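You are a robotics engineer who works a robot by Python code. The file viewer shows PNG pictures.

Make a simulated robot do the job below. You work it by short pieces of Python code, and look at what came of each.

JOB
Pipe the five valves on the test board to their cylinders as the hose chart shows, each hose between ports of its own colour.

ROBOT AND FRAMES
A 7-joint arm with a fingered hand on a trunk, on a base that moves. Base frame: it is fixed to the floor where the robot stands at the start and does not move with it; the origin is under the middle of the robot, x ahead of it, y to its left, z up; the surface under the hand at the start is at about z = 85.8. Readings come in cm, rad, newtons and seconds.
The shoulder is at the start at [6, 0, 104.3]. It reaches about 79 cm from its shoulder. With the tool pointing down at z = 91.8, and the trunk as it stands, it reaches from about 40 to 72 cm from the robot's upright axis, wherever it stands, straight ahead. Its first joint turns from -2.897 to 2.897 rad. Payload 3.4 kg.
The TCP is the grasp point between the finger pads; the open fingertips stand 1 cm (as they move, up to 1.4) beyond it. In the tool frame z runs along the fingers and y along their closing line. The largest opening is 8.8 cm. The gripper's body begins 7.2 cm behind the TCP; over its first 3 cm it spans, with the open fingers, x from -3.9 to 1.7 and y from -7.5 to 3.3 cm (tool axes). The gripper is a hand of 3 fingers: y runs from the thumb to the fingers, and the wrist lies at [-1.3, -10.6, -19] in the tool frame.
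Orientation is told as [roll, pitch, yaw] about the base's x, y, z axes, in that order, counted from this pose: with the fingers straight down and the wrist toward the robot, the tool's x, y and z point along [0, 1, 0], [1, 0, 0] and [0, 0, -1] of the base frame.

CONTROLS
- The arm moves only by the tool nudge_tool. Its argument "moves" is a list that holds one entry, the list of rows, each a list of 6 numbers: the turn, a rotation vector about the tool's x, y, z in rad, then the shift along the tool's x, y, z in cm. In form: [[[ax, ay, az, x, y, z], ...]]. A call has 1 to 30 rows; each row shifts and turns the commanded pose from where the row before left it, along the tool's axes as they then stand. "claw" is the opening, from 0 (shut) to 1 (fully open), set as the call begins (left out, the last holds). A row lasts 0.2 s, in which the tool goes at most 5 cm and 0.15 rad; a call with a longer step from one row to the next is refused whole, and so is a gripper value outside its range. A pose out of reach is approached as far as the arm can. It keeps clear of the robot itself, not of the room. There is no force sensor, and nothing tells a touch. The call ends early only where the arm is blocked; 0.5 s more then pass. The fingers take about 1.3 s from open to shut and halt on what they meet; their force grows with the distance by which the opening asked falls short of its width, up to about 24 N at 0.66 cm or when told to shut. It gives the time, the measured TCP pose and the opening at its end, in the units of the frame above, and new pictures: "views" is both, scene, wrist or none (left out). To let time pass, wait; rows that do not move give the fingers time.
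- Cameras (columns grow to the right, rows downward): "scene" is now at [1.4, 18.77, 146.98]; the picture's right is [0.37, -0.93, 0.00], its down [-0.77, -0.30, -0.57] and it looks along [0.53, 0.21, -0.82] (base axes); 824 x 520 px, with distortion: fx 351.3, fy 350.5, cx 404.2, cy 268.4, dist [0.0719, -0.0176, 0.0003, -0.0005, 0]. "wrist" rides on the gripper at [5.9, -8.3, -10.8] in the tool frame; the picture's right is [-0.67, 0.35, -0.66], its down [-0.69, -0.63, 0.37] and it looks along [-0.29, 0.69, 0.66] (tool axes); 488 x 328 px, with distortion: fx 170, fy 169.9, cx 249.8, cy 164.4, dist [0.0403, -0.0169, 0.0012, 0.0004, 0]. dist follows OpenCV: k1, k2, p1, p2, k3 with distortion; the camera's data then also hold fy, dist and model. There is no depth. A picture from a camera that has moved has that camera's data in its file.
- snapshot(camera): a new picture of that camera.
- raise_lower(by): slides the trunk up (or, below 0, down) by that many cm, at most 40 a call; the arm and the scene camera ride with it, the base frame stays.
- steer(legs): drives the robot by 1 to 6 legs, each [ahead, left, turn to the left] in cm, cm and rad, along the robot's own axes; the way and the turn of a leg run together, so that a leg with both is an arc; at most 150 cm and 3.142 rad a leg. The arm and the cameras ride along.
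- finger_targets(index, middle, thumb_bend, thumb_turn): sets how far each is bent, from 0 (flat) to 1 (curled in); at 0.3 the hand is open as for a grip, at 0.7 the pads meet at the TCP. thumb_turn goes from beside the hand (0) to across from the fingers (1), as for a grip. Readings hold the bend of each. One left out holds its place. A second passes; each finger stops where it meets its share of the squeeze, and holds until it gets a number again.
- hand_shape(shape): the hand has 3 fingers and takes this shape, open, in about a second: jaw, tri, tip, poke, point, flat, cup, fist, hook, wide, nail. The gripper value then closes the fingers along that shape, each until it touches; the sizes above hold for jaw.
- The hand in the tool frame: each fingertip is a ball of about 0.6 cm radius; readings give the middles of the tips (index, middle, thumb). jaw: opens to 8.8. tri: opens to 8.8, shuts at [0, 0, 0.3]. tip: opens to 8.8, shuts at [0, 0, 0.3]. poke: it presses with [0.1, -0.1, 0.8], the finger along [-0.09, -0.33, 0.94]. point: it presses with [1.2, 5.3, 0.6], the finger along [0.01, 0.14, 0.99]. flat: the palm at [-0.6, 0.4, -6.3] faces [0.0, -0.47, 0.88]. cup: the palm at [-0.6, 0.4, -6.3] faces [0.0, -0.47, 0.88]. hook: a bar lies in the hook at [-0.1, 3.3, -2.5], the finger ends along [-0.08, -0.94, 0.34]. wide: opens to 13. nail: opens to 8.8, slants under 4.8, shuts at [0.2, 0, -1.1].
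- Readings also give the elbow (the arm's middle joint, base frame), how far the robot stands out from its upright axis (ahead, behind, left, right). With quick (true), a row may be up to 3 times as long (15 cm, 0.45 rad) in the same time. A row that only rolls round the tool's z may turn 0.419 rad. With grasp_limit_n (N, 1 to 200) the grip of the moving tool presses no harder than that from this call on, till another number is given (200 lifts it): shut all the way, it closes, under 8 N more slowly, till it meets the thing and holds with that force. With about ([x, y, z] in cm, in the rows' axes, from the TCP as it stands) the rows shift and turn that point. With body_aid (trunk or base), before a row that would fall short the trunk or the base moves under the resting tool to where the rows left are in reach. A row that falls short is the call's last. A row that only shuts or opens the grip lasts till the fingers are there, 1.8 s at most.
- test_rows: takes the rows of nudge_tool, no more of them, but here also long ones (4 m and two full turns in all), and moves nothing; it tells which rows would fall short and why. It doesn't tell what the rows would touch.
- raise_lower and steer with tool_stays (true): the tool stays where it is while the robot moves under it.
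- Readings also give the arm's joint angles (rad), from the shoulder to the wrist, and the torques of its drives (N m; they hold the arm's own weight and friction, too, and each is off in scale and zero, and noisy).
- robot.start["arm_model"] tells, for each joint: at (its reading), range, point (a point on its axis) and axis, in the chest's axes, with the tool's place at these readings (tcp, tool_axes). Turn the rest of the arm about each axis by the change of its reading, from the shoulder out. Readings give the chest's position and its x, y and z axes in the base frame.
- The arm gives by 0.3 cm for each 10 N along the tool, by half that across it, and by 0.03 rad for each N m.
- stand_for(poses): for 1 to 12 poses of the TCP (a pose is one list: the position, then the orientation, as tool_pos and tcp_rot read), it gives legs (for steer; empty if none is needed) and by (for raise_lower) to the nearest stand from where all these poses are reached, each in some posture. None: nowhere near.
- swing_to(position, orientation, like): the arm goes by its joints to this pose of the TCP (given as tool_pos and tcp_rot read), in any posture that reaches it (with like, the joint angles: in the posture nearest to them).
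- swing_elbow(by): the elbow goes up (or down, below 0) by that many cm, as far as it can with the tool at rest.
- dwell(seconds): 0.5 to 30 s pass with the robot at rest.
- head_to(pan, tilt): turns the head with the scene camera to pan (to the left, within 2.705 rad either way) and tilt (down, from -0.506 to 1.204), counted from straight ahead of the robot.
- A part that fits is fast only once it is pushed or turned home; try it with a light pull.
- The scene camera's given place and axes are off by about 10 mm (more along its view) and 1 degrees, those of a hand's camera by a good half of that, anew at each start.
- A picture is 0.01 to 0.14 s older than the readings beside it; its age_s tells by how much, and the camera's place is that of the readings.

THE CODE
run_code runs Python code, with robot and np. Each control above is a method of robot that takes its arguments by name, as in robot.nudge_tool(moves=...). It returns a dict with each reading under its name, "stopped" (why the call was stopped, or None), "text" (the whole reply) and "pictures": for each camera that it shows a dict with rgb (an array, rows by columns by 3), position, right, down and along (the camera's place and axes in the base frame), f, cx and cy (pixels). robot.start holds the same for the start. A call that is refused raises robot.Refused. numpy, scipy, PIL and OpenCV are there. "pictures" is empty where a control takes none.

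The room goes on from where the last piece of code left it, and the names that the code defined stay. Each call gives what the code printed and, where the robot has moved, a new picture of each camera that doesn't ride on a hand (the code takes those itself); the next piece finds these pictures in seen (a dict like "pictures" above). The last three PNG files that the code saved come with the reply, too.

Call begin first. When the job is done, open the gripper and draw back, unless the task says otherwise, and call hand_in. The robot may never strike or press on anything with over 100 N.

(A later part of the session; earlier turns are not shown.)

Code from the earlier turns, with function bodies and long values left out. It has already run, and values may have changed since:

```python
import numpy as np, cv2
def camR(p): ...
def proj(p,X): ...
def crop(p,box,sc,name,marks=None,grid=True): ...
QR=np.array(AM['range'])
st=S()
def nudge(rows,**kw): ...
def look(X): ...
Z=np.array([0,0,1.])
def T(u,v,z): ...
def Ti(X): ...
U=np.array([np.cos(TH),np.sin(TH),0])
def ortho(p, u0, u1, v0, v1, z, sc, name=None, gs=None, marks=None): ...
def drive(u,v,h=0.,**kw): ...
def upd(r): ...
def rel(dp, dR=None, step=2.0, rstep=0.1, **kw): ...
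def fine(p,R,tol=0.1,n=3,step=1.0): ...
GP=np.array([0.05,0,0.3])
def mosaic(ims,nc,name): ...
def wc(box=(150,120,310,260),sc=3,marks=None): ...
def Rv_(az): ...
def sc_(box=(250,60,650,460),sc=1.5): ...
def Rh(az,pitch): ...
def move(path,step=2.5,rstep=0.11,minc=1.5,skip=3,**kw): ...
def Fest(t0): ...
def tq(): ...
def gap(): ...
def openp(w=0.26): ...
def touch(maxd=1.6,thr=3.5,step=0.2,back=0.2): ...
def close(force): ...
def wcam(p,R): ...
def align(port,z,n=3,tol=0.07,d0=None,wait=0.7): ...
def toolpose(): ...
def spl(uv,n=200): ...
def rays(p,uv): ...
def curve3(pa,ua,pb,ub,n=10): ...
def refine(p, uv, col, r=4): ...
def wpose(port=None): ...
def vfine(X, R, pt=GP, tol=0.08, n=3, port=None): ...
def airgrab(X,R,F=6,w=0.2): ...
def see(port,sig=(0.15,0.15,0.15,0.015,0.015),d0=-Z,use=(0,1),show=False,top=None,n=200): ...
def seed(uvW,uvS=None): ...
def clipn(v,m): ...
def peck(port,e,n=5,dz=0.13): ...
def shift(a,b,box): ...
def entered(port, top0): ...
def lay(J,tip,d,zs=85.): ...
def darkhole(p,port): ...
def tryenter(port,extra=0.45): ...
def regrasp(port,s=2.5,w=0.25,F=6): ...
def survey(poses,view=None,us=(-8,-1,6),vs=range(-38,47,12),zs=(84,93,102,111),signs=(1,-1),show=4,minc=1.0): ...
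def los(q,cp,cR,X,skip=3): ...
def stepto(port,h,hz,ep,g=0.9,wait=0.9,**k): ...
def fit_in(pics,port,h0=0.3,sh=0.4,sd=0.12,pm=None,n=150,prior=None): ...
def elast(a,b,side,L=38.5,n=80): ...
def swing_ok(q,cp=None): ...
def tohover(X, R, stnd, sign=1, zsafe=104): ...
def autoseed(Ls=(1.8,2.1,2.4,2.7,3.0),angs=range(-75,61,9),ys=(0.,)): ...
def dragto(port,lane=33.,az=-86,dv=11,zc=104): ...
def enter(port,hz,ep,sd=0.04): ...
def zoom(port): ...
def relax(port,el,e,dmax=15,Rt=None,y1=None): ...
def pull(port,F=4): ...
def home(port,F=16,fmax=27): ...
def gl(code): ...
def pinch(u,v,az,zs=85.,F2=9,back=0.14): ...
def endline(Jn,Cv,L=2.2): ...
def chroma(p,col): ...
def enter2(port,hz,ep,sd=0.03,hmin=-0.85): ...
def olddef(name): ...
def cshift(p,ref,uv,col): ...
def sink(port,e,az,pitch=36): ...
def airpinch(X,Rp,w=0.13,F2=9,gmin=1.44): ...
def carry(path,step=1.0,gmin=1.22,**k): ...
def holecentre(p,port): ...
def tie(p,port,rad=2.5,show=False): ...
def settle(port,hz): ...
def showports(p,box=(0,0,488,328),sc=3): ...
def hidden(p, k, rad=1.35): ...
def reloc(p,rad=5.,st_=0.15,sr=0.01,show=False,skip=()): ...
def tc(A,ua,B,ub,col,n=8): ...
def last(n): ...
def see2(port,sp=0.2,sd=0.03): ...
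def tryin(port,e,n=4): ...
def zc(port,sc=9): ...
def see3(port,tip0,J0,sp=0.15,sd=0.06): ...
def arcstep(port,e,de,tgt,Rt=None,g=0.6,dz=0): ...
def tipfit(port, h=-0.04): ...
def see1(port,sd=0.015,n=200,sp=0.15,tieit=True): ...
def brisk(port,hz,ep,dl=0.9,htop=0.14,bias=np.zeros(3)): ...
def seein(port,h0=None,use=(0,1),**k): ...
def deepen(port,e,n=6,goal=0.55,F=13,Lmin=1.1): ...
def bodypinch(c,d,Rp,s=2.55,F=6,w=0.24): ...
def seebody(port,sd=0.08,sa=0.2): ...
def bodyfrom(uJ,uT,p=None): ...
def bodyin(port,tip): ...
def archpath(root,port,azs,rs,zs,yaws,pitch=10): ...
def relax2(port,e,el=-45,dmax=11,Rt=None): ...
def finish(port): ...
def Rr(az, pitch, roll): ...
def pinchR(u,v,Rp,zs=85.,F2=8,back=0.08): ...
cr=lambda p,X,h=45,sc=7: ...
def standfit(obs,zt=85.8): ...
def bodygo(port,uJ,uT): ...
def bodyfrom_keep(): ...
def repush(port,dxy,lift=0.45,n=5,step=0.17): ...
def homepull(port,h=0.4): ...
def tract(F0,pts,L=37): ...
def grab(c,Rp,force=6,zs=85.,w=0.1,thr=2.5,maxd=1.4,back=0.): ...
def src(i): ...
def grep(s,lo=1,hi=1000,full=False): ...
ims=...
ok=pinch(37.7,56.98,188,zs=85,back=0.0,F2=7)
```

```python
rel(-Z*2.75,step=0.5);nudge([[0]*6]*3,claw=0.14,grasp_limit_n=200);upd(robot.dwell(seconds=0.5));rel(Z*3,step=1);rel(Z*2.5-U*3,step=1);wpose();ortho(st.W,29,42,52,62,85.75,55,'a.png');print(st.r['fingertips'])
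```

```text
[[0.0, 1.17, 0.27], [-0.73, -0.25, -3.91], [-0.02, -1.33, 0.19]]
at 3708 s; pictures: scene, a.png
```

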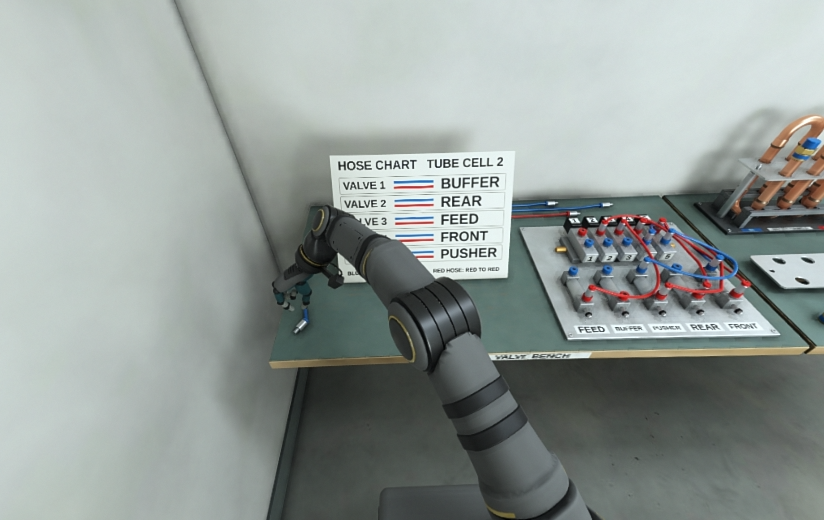

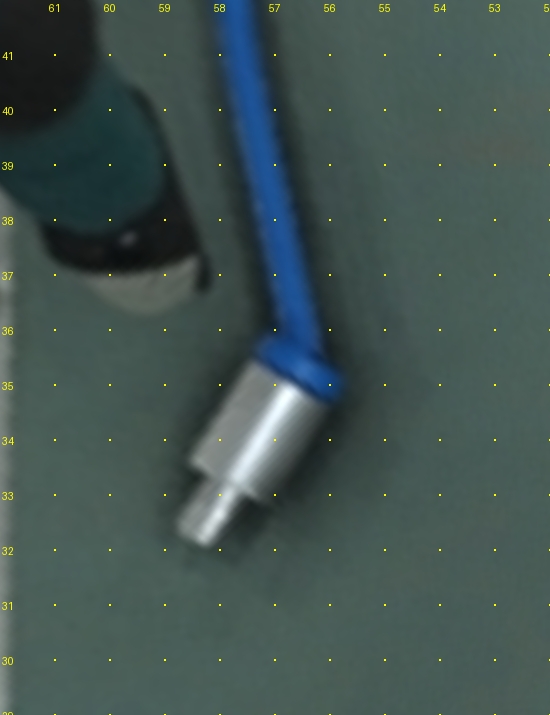

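```python
def lyingpinch(u,v,az,zs=85.,w=0.24,F=7,Rp=None):
    X=T(u,v,zs+0.75);dR=camR(st.wp)@camR(st.W).T;X=st.wp['position']+dR@(X-st.W['position']);X=np.array([X[0],X[1],zs+0.6]);Rp=Rv_(az) if Rp is None else Rp
    openp(w);move([(X+Z*3-Rp@GP,Rp)],minc=-3,step=1.5);fine(X+Z*1.6-Rp@GP,Rp,tol=0.12,n=2);fine(X+Z*0.7-Rp@GP,Rp,tol=0.1,n=3)
    touch(1.2,thr=2.5,back=0.1,step=0.15);z=(st.fp+st.fR@GP)[2];ims[:]=[wc((190,160,290,240),5)]
    if z>zs+1.0: print('BLOCKED');mosaic(ims,3,'m.png');return False
    g=close(F);print('gap %.2f'%g,st.r['fingertips']);ims.append(wc((190,160,290,240),5))
    if g>1.85:
        rel(Z*1,step=0.4);rel(Z*2,step=0.6);nudge([[0]*6]*2,claw=0.,grasp_limit_n=10);ims.append(wc((190,160,290,240),5));print(gap(),st.r['fingertips'])
    mosaic(ims,3,'m.png');return gap()>1.85
ok=lyingpinch(34.3,57.15,148);print(ok)
```

```text
touch at z 85.67 F 6.6
gap 2.18 [[0.08, 1.13, 0.5], [-0.73, -0.18, -4.75], [0.02, -1.05, 0.28]]
1.92 [[0.09, 0.99, 0.5], [-0.72, -0.19, -4.87], [0.07, -0.93, 0.37]]
True
at 3726 s; pictures: scene, m.png
```

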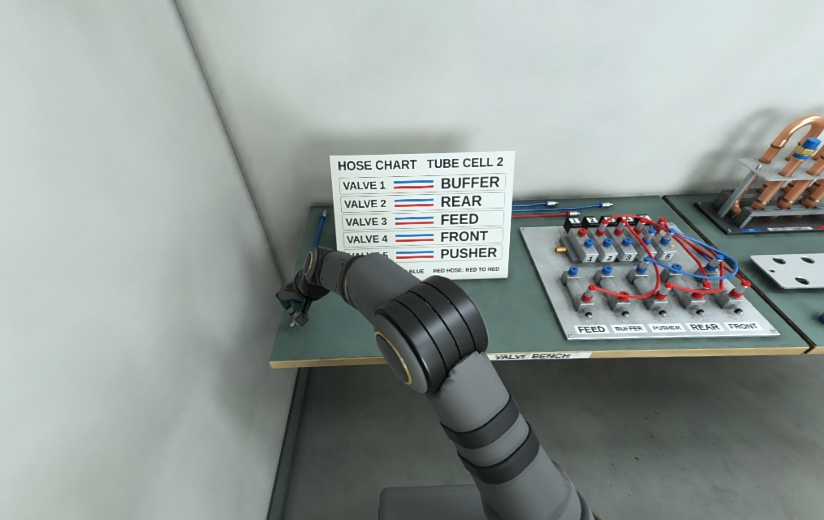

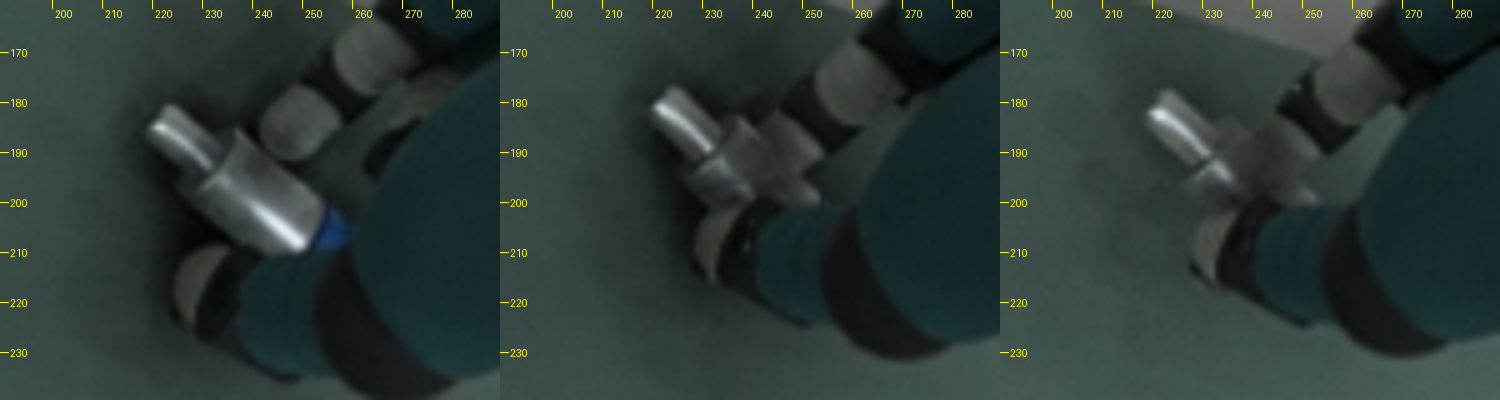

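```python
ims[:]=[];ok=carry([(T(32,57,93),Rv_(160)),(T(28,56.8,97),Rv_(175))],step=1.2,minc=0.3,gmin=1.8);upd(robot.dwell(seconds=1));ims.append(wc((150,120,330,280),3.5));print(st.r['fingertips']);ims.append(sc_((200,180,480,400),2.5))
mosaic(ims,3,'m.png')
```

```text
1.92 2.04 
[[0.05, 1.07, 0.49], [-0.73, -0.14, -4.89], [0.02, -0.97, 0.39]]
at 3730 s; pictures: scene, m.png
```

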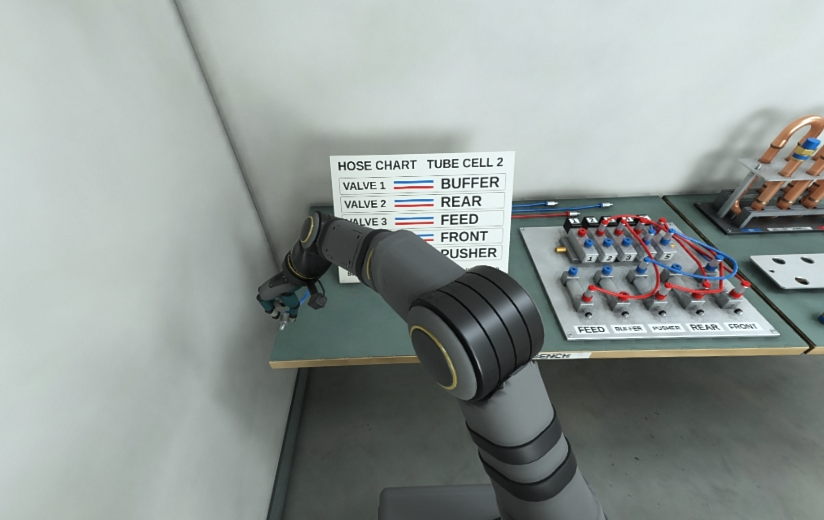

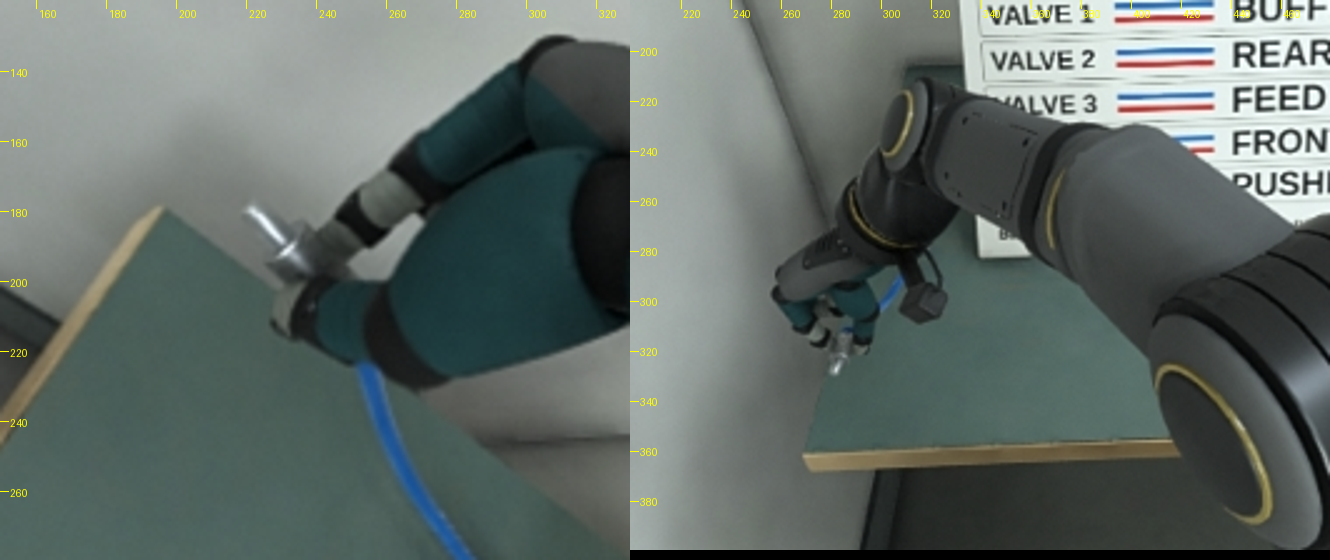

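```python
pts=[(34,57,86),(28,56.8,97),(16,55,102),(11,46,104),(13,34,104),(21,22,103),(33,10,100),(40.5,-2,97)]
print(tract((74,57.5),pts,L=39.5))
ok=carry([(T(22,56,100),Rv_(180)),(T(16,55,102),Rv_(180)),(T(11,46,104),Rv_(192)),(T(13,34,104),Rv_(212))],step=1.5,minc=0.3,gmin=1.8)
look(T(35,40,88));ims[:]=[sc_((200,120,620,420),2),wc((150,120,488,328),2.3)];mosaic(ims,2,'m.png')
```

```text
([([65.9, 57.4], 181), ([52.1, 56.9], 183), ([44.8, 55.6], 196), ([41.9, 54.0], 215), ([40.2, 52.0], 237), ([38.5, 46.5], 261), ([38.2, 35.9], 273)], np.float64(6.217110313585667))
2.04 2.04 2.04 2.04
at 3741 s; pictures: scene, m.png
```

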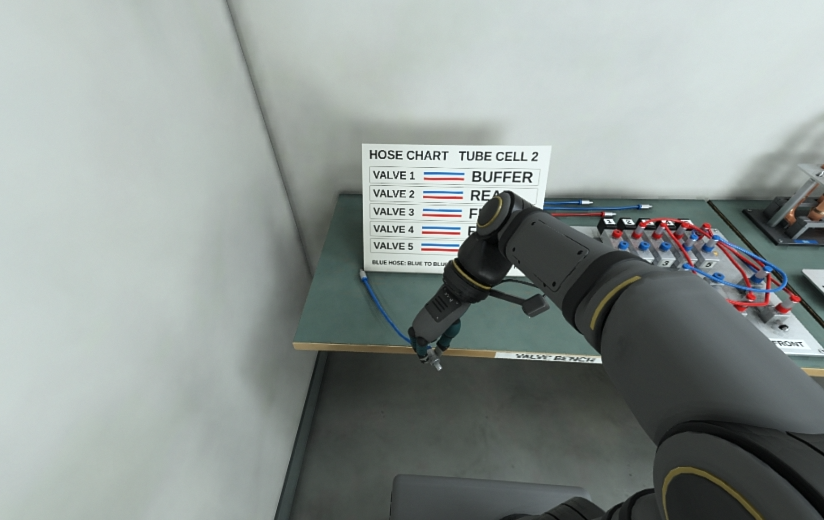

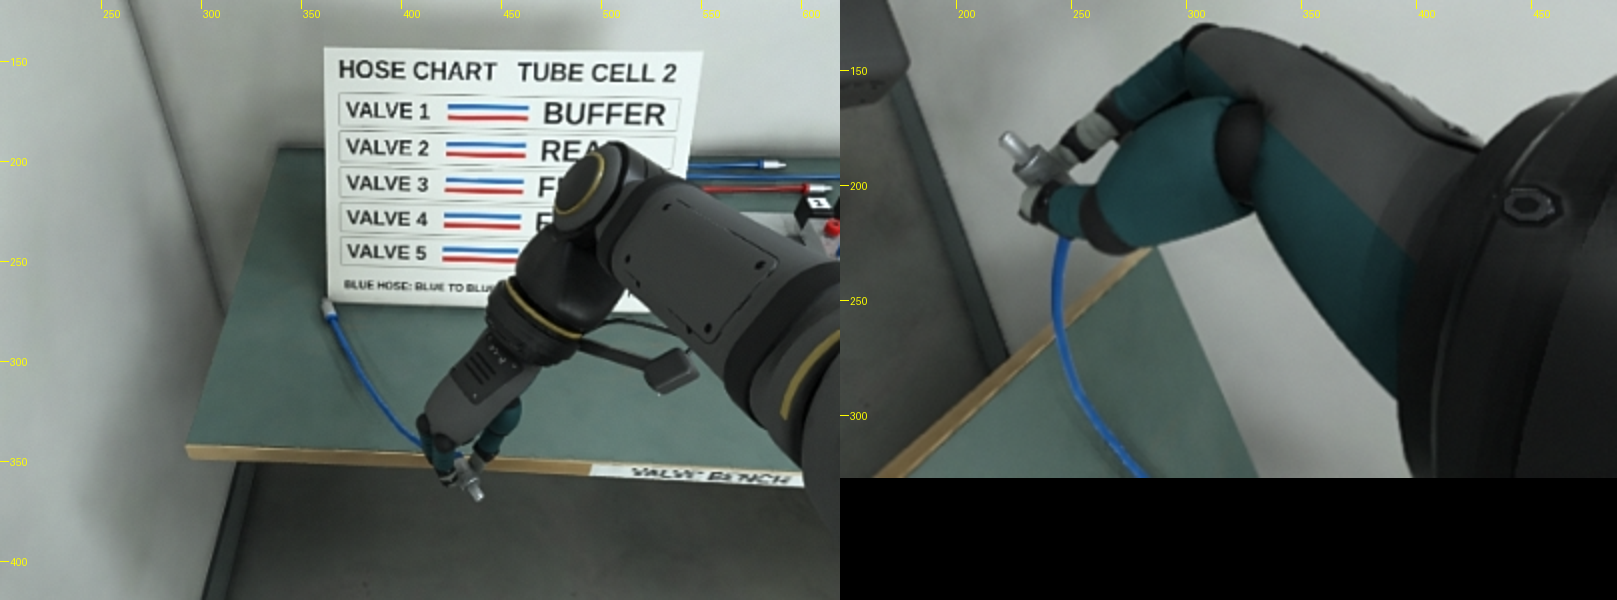

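```python
ok=carry([(T(11,33,100),Rv_(212))],step=1.2,minc=0.3,gmin=1.8)
drive(-8,-5,tool_stays=True);print(gap(),Ti(st.p))
ok=ok and carry([(T(16,27,101),Rv_(225)),(T(21,22,102),Rv_(238))],step=1.2,gmin=1.8)
if ok:
    drive(-1,-14,tool_stays=True);print(gap(),Ti(st.p))
    ok=carry([(T(27,16,100),Rv_(247)),(T(33,10,98),Rv_(255))],step=1.2,gmin=1.8)
if ok:
    drive(6,-30,tool_stays=True);ok=carry([(T(38,3,95),Rv_(260)),(T(40.6,-1.6,91),Rv_(264))],step=1.2,gmin=1.8)
look(T(36,15,88));wpose();ims[:]=[sc_((200,80,620,420),2),crop(st.W,(120,100,360,300),3.4,None)];mosaic(ims,2,'m.png');print(st.q.round(2))
```

```text
2.04 
base [-8.109 -4.919 -0.006]
2.04 [10.832 32.828 99.97 ]
2.04 2.04 
base [ -1.239 -14.585  -0.004]
2.04 [ 20.687  22.023 101.93 ]
2.04 2.04 
base [  5.84  -29.294  -0.007]
1.98 1.98 
[-0.52  0.71  0.15  1.38  0.34  1.54 -2.47]
at 3770 s; pictures: scene, m.png
```

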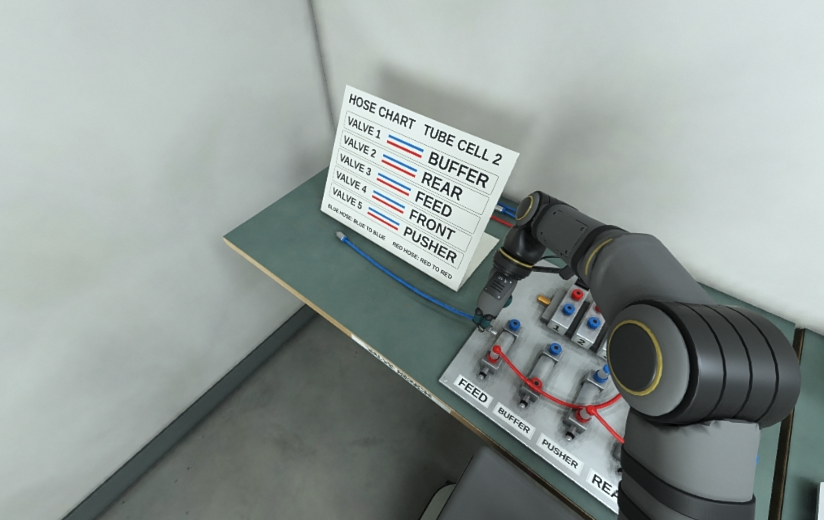

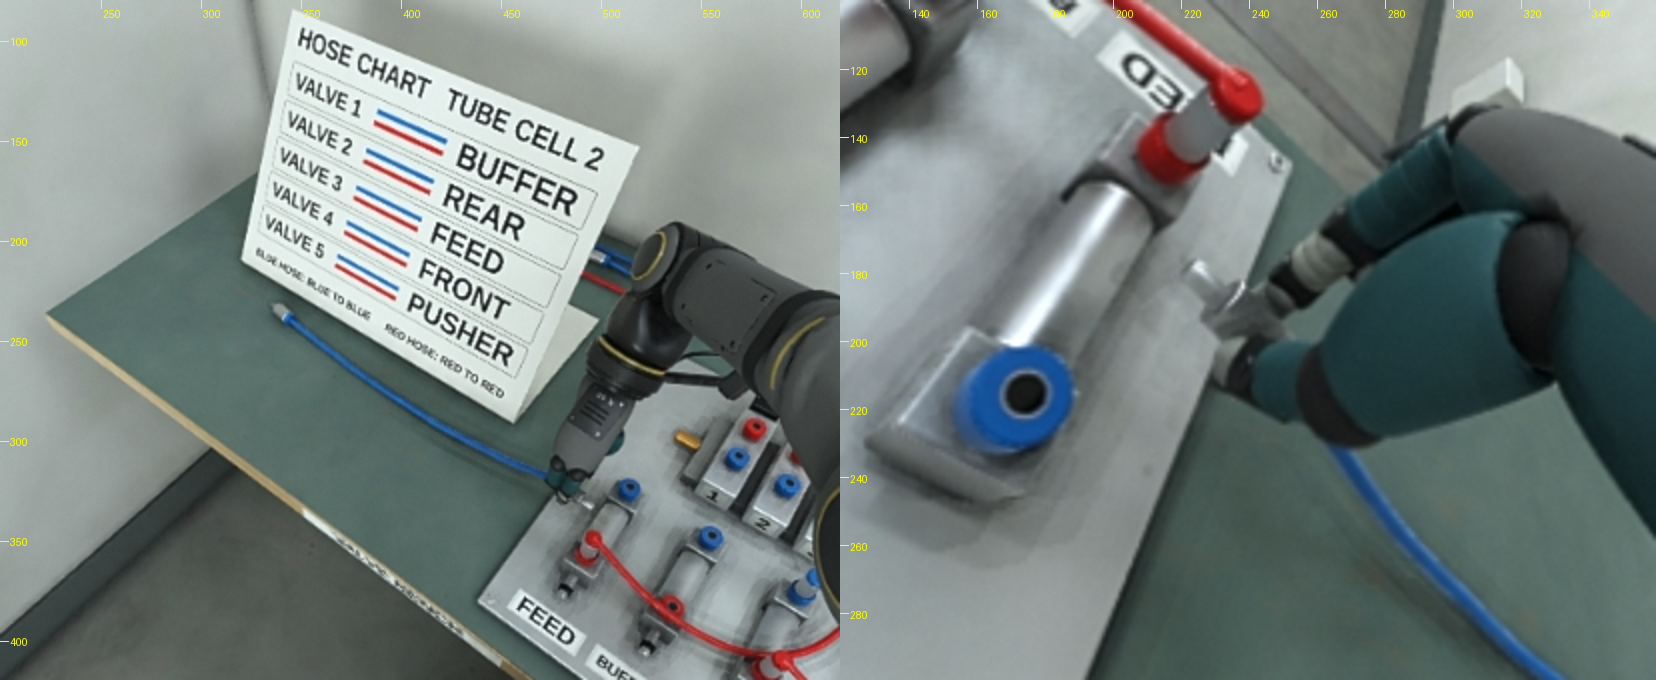

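```python
Rq=Rv_(264);move([(T(40.6,-1.5,88.5),Rq)],step=0.8,minc=-3);e=vfine(T(40.6,-1.5,87.1),Rq);print(e);ims[:]=[wc((170,140,300,250),5)]
touch(0.8,thr=2.0,back=0.1,step=0.15);openp(0.24);ims.append(wc((170,140,300,250),5))
move([(st.p+Z*3,st.R)],step=0.8,minc=-3);move([(T(41,2,91),Rq)],minc=-3);wpose();A=st.W;ims.append(ortho(A,35,47,-6,8,86.5,46))
move([(T(38,4.5,92),Rq)],minc=-3);wpose();B=st.W;ims.append(ortho(B,35,47,-6,8,86.5,46));mosaic(ims,2,'m.png');print(list(A['m']),list(B['m']))
```

```text
[ 0.04  -0.011 -0.015]
touch at z 86.63 F 5.5
['c1b', 'c2r'] ['c1b', 'c2r']
at 3784 s; pictures: scene, m.png
```

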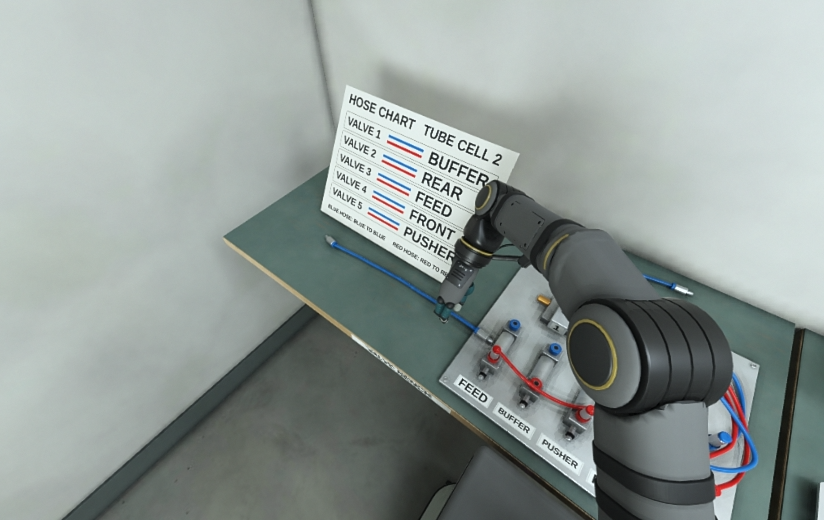

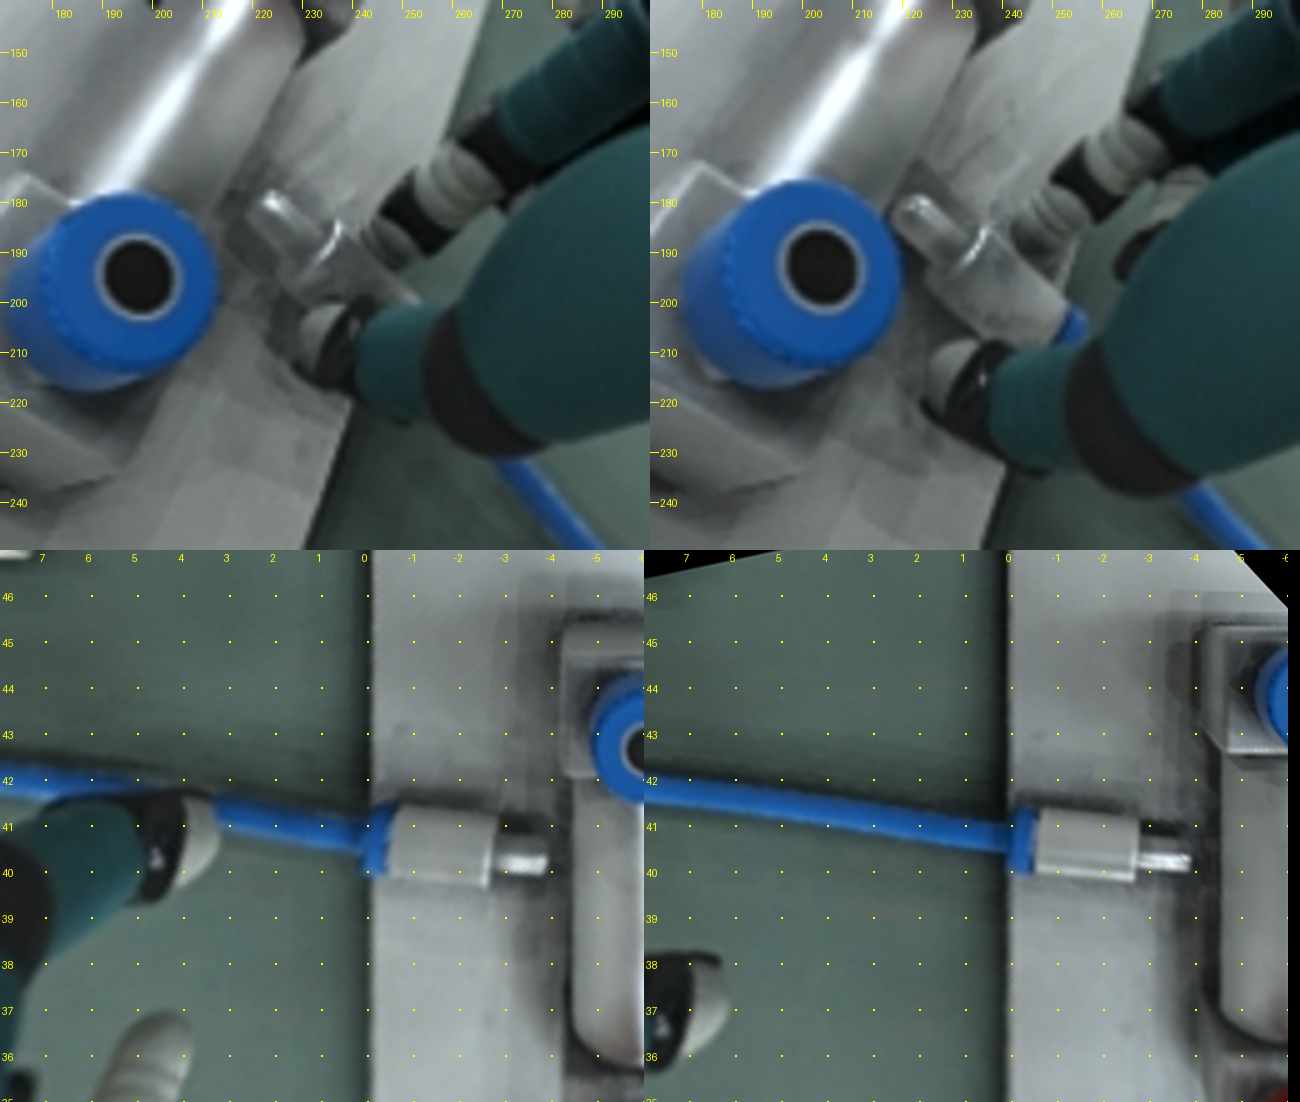

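```python
G=np.array([T(40.8,0.5,86.5),T(40.95,1.4,86.5),T(41.1,2.3,86.5),T(41.2,2.9,86.5)])
G2=np.array([T(40.72,0.3,86.5),T(40.9,1.4,86.5),T(41.05,2.4,86.5),T(41.3,4,86.5)])
Cv=tc(A,[tuple(x) for x in proj(A,G)],B,[tuple(x) for x in proj(B,G2)],'b',5)
ok=airpinch(T(41.05,2.2,86.15),Rv_(262),gmin=1.34,F2=8);print(ok,st.r['fingertips'])
```

```text
[[40.72  0.53 86.45  0.  ]
 [40.77  1.16 86.33  0.  ]
 [40.85  1.77 86.29  0.  ]
 [40.94  2.42 86.21  0.  ]
 [41.01  3.09 86.09  0.  ]]
[-0.04 -0.05  0.01] ['c1b']
gap 1.52 [[0.05, 0.64, 0.38], [-0.73, -0.24, -4.58], [0.0, -0.88, 0.37]]
1.52 1.52 1.48
True [[0.74, 0.57, 0.49], [-0.77, -0.25, -4.88], [0.46, -0.91, 0.23]]
at 3794 s; pictures: scene, m.png
```

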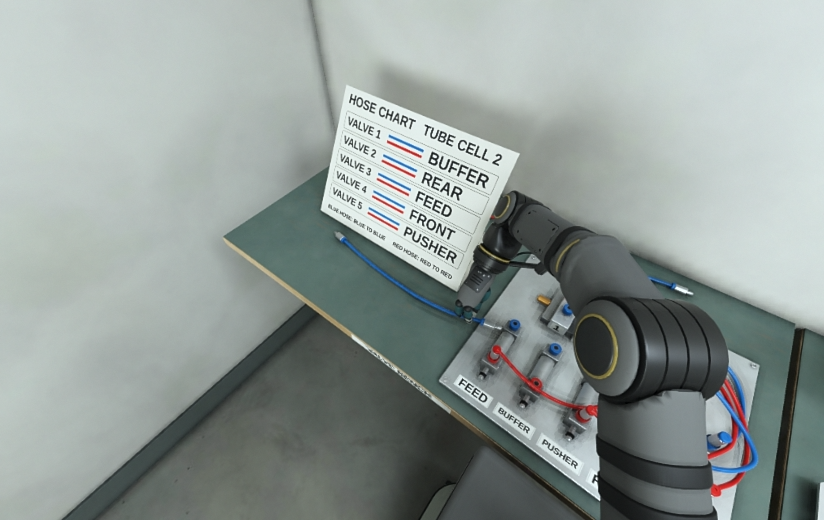

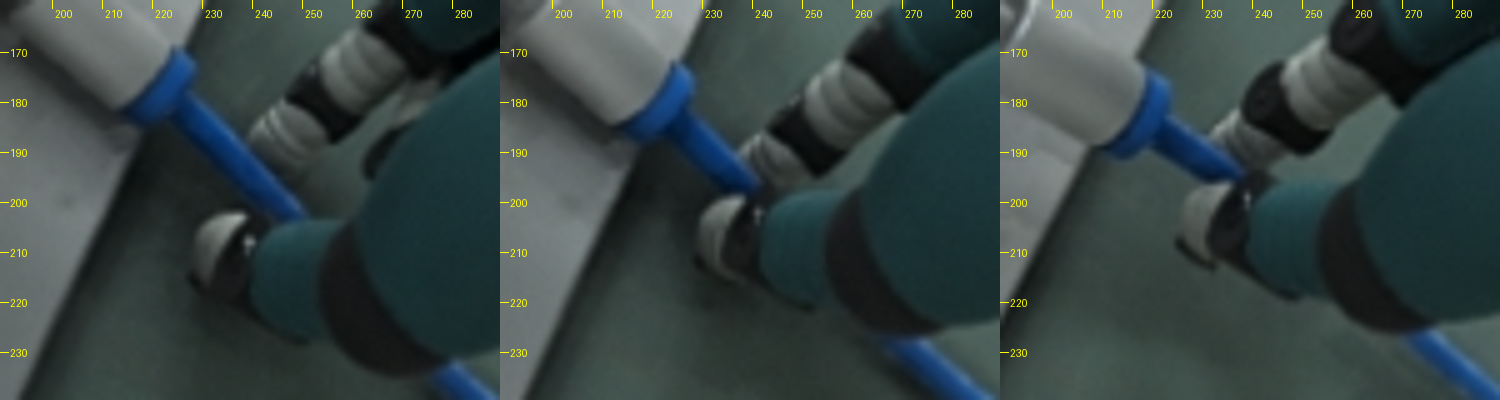

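```python
Rq=Rv_(262);ims[:]=[]
ok=carry([(T(41.1,2.5,95),Rq)],step=1.0,minc=-3,gmin=1.3);upd(robot.dwell(seconds=0.8));ims.append(wc((170,140,300,250),5))
ok=carry([(T(41.2,-7.3,95),Rq),(T(41.2,-7.3,91.5),Rq)],step=0.9,minc=-3,gmin=1.3);upd(robot.dwell(seconds=0.8));ims.append(wc((170,140,300,250),5))
wpose();autoseed(ys=(-0.5,0,0.5));print(st.top,Ti(st.tp+st.tR@st.top),st.r['fingertips']);mosaic(ims,2,'m.png')
```

```text
1.48 
1.48 1.48 
seed [ 1.66  0.89 -1.12] sc 5.2 L 2.33
[ 1.664  0.886 -1.123] [40.066 -9.061 92.607] [[0.74, 0.57, 0.49], [-0.77, -0.25, -4.88], [0.46, -0.91, 0.23]]
at 3803 s; pictures: scene, m.png
```

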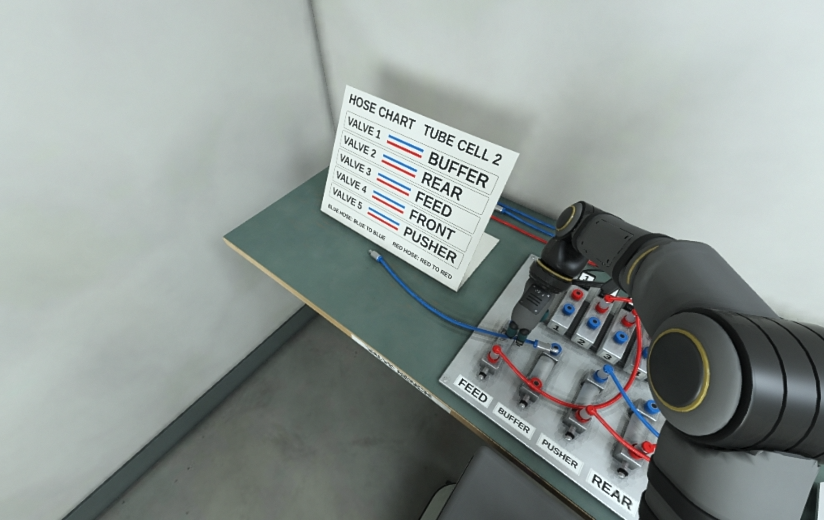

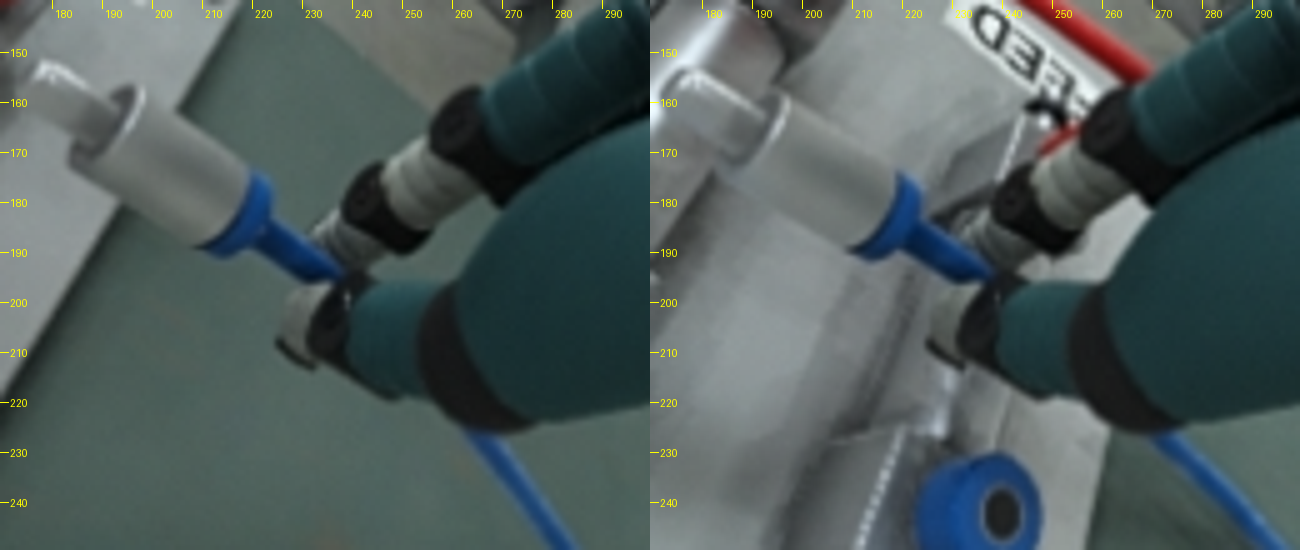

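```python
ims[:]=[];rel(Z*4,step=1);ims.append(wc((160,130,290,240),4.5))
upd(robot.dwell(seconds=4));ims.append(wc((160,130,290,240),4.5))
nudge([[0,0,0,0,0,-1.5],[0,0,0,0,0,1.5],[0,0,0,0,0,-1.5],[0,0,0,0,0,1.5],[0,0,0,0,0,-1.5],[0,0,0,0,0,1.5]]);upd(robot.dwell(seconds=1));ims.append(wc((160,130,290,240),4.5));print(gap())
look(T(41,-8,94));ims.append(sc_((340,210,480,320),4.2));mosaic(ims,2,'m.png')
```

```text
1.48
at 3814 s; pictures: scene, m.png
```

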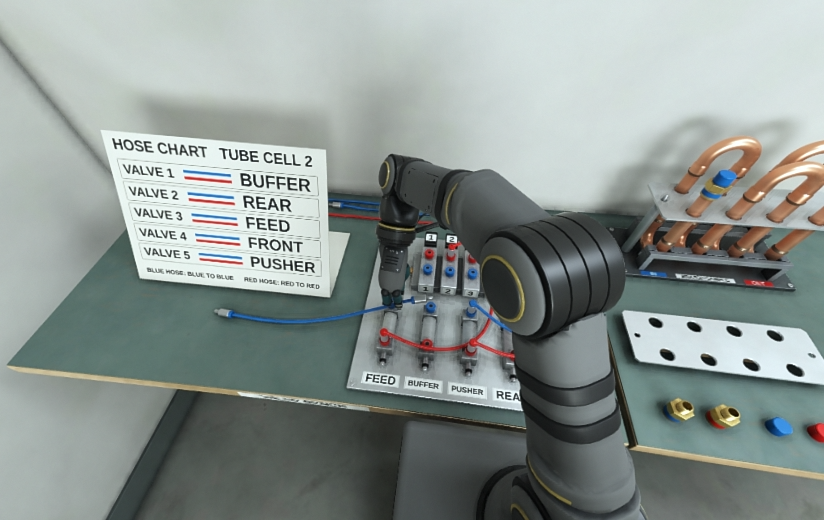

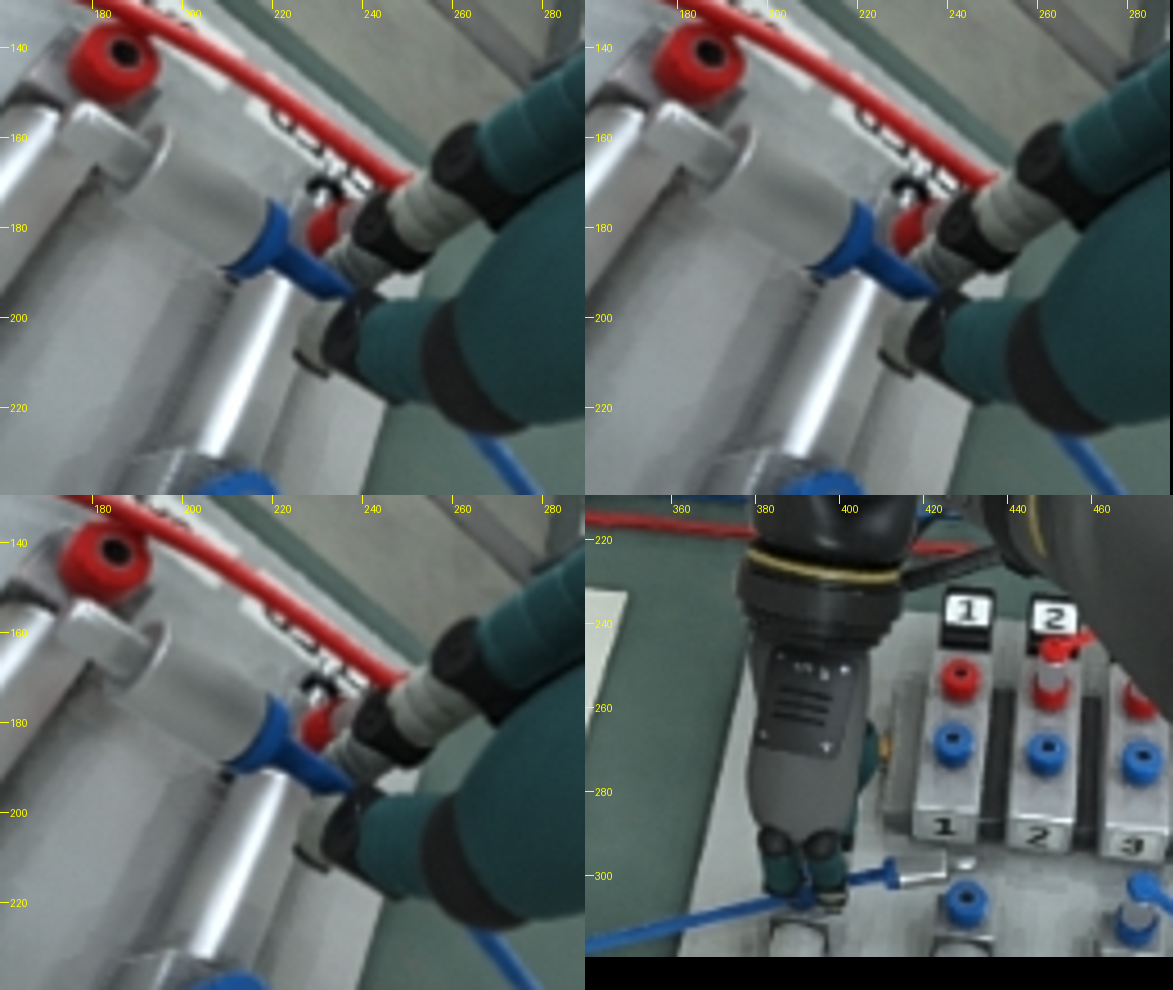

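```python
ims[:]=[];R00=st.R.copy();p00=st.p.copy()
move([(p00+Z*2,Rr(262,0,-22))],step=1,minc=-1);upd(robot.dwell(seconds=2));ims.append(wc((160,130,290,240),4.5));ims.append(sc_((340,210,480,320),4.2));print(gap())
mosaic(ims,2,'m.png')
```

```text
1.48
at 3817 s; pictures: scene, m.png
```

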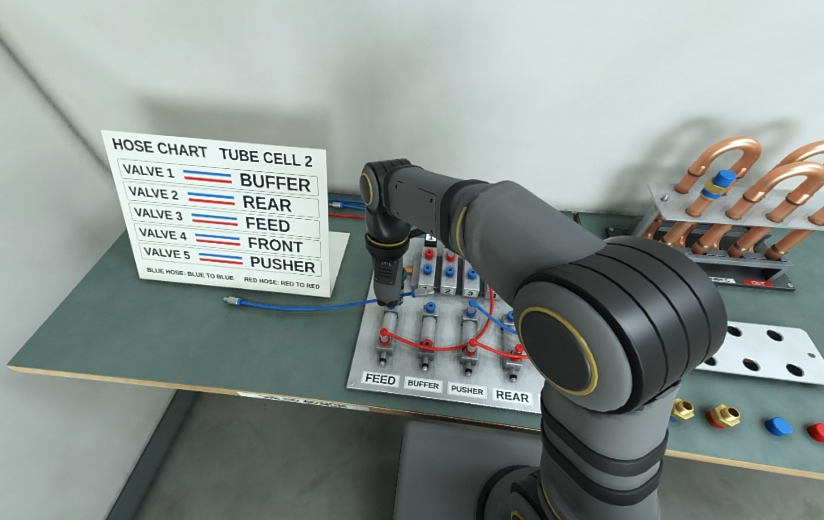

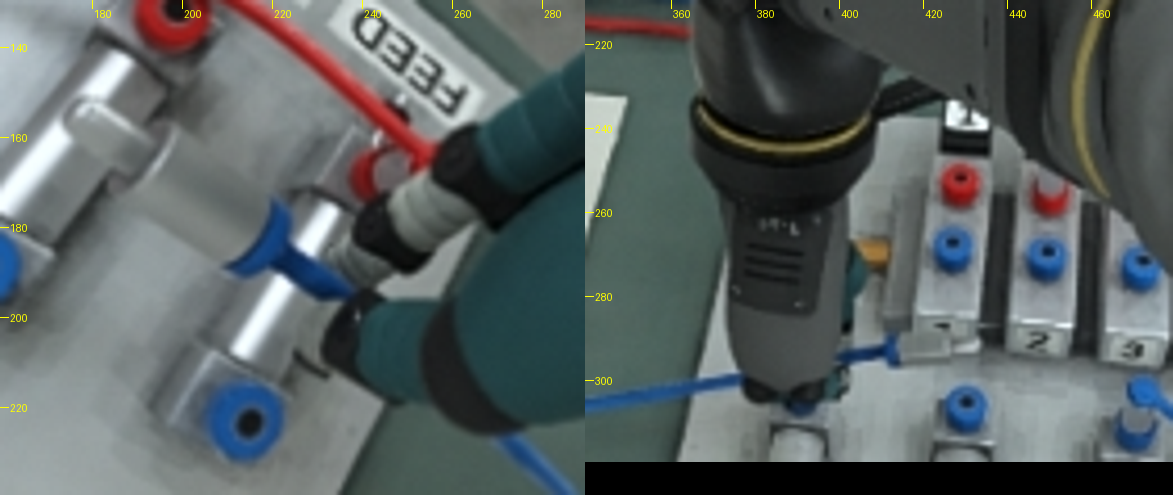

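```python
ims[:]=[];Rq=Rh(262,20)
move([(T(41.2,-7.2,96),Rv_(262)),(T(41.2,-7.3,93),Rq)],step=1,minc=-1);wpose();print(Ti(st.tp+st.tR@GP));ims.append(wc((160,130,290,240),4));t0=tq()
for z in (91.3,90.5,90.0,89.5):
    move([(T(41.2,-7.3,z+0.4),Rq)],step=0.4,minc=-3);wpose();f=Fest(t0);print(Ti(st.tp+st.tR@GP).round(2),Ti(f).round(1),gap());ims.append(wc((160,130,290,240),4))
    if f[2]>5: break
ims.append(sc_((360,240,480,340),4.2));mosaic(ims,3,'m.png')
```

```text
[41.133 -7.427 92.672]
[41.17 -7.41 91.27] [ 0.2  0.2 -0.2] 1.48
[41.02 -7.2  90.49] [ 0.4 -0.4  0.8] 1.48
[41.04 -7.29 89.92] [ 0.   0.4 -1.5] 1.48
[41.17 -7.44 89.45] [ 0.4 -0.  -0.7] 1.48
at 3827 s; pictures: scene, m.png
```

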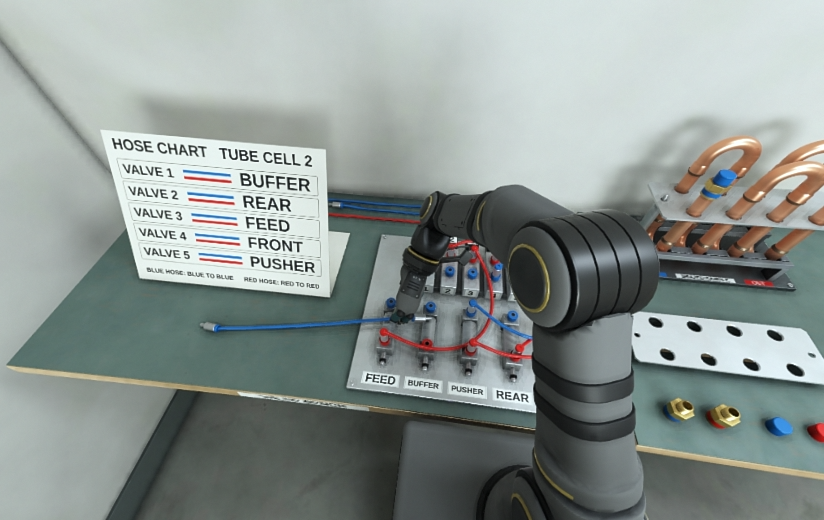

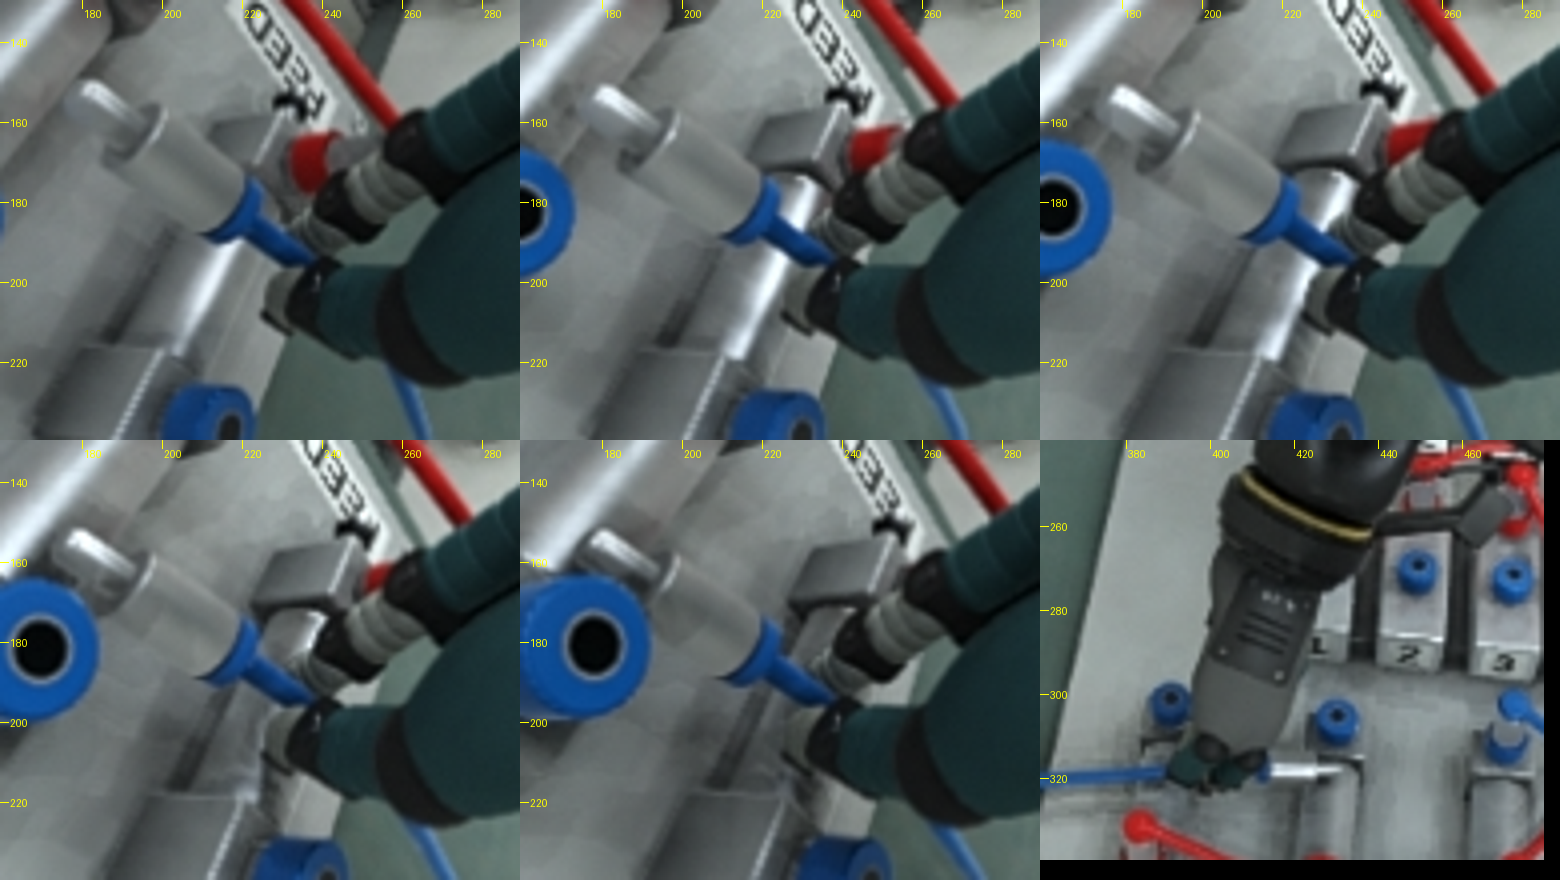

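```python
ims[:]=[];t0=tq()
for u,az_ in ((42.2,264),(43.0,267),(43.6,270),(44.2,272)):
    move([(T(u,-7.4,90.1),Rh(az_,20))],step=0.4,minc=-3);wpose();f=Fest(t0);print(Ti(st.tp+st.tR@GP).round(2),Ti(f).round(1),gap(),st.q[6].round(2));ims.append(wc((150,130,280,240),4))
    if np.linalg.norm(f)>5: break
ims.append(sc_((360,240,480,340),4.2));mosaic(ims,3,'m.png')
```

```text
[42.15 -7.45 89.53] [-0.3  0.9 -0.8] 1.48 -2.97
[43.04 -7.45 89.66] [-0.4  1.6 -1. ] 1.48 -3.0
UNREACHABLE at [43.6 -7.4 90.1] [-0.22  0.65  0.22  1.55  0.39  1.47 -2.97] 0.17
Traceback (most recent call last):
  File "code489", line 3, in <module>
    move([(T(u,-7.4,90.1),Rh(az_,20))],step=0.4,minc=-3);wpose();f=Fest(t0);print(Ti(st.tp+st.tR@GP).round(2),Ti(f).round(1),gap(),st.q[6].round(2));ims.append(wc((150,130,280,240),4))
    ~~~~^^^^^^^^^^^^^^^^^^^^^^^^^^^^^^^^^^^^^^^^^^^^^^^^
  File "code136", line 2, in move
    if not safe(path,minc,skip): raise RuntimeError('path refused')
                                 ^^^^^^^^^^^^^^^^^^^^^^^^^^^^^^^^^^
RuntimeError: path refused
at 3830 s; pictures: scene
```

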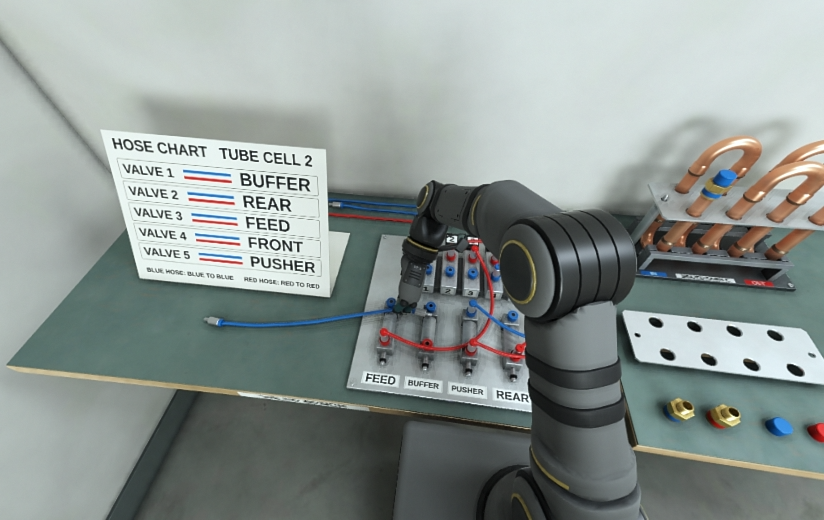

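```python
ims.append(wc((150,130,280,240),4));ims.append(sc_((360,260,470,345),5));mosaic(ims,2,'m.png');print(QR)
```

```text
[[-2.862  2.862]
 [-1.466  2.059]
 [-2.566  2.566]
 [ 0.035  2.566]
 [-2.862  2.862]
 [-2.007  2.007]
 [-3.002  3.002]]
at 3830 s; pictures: m.png
```

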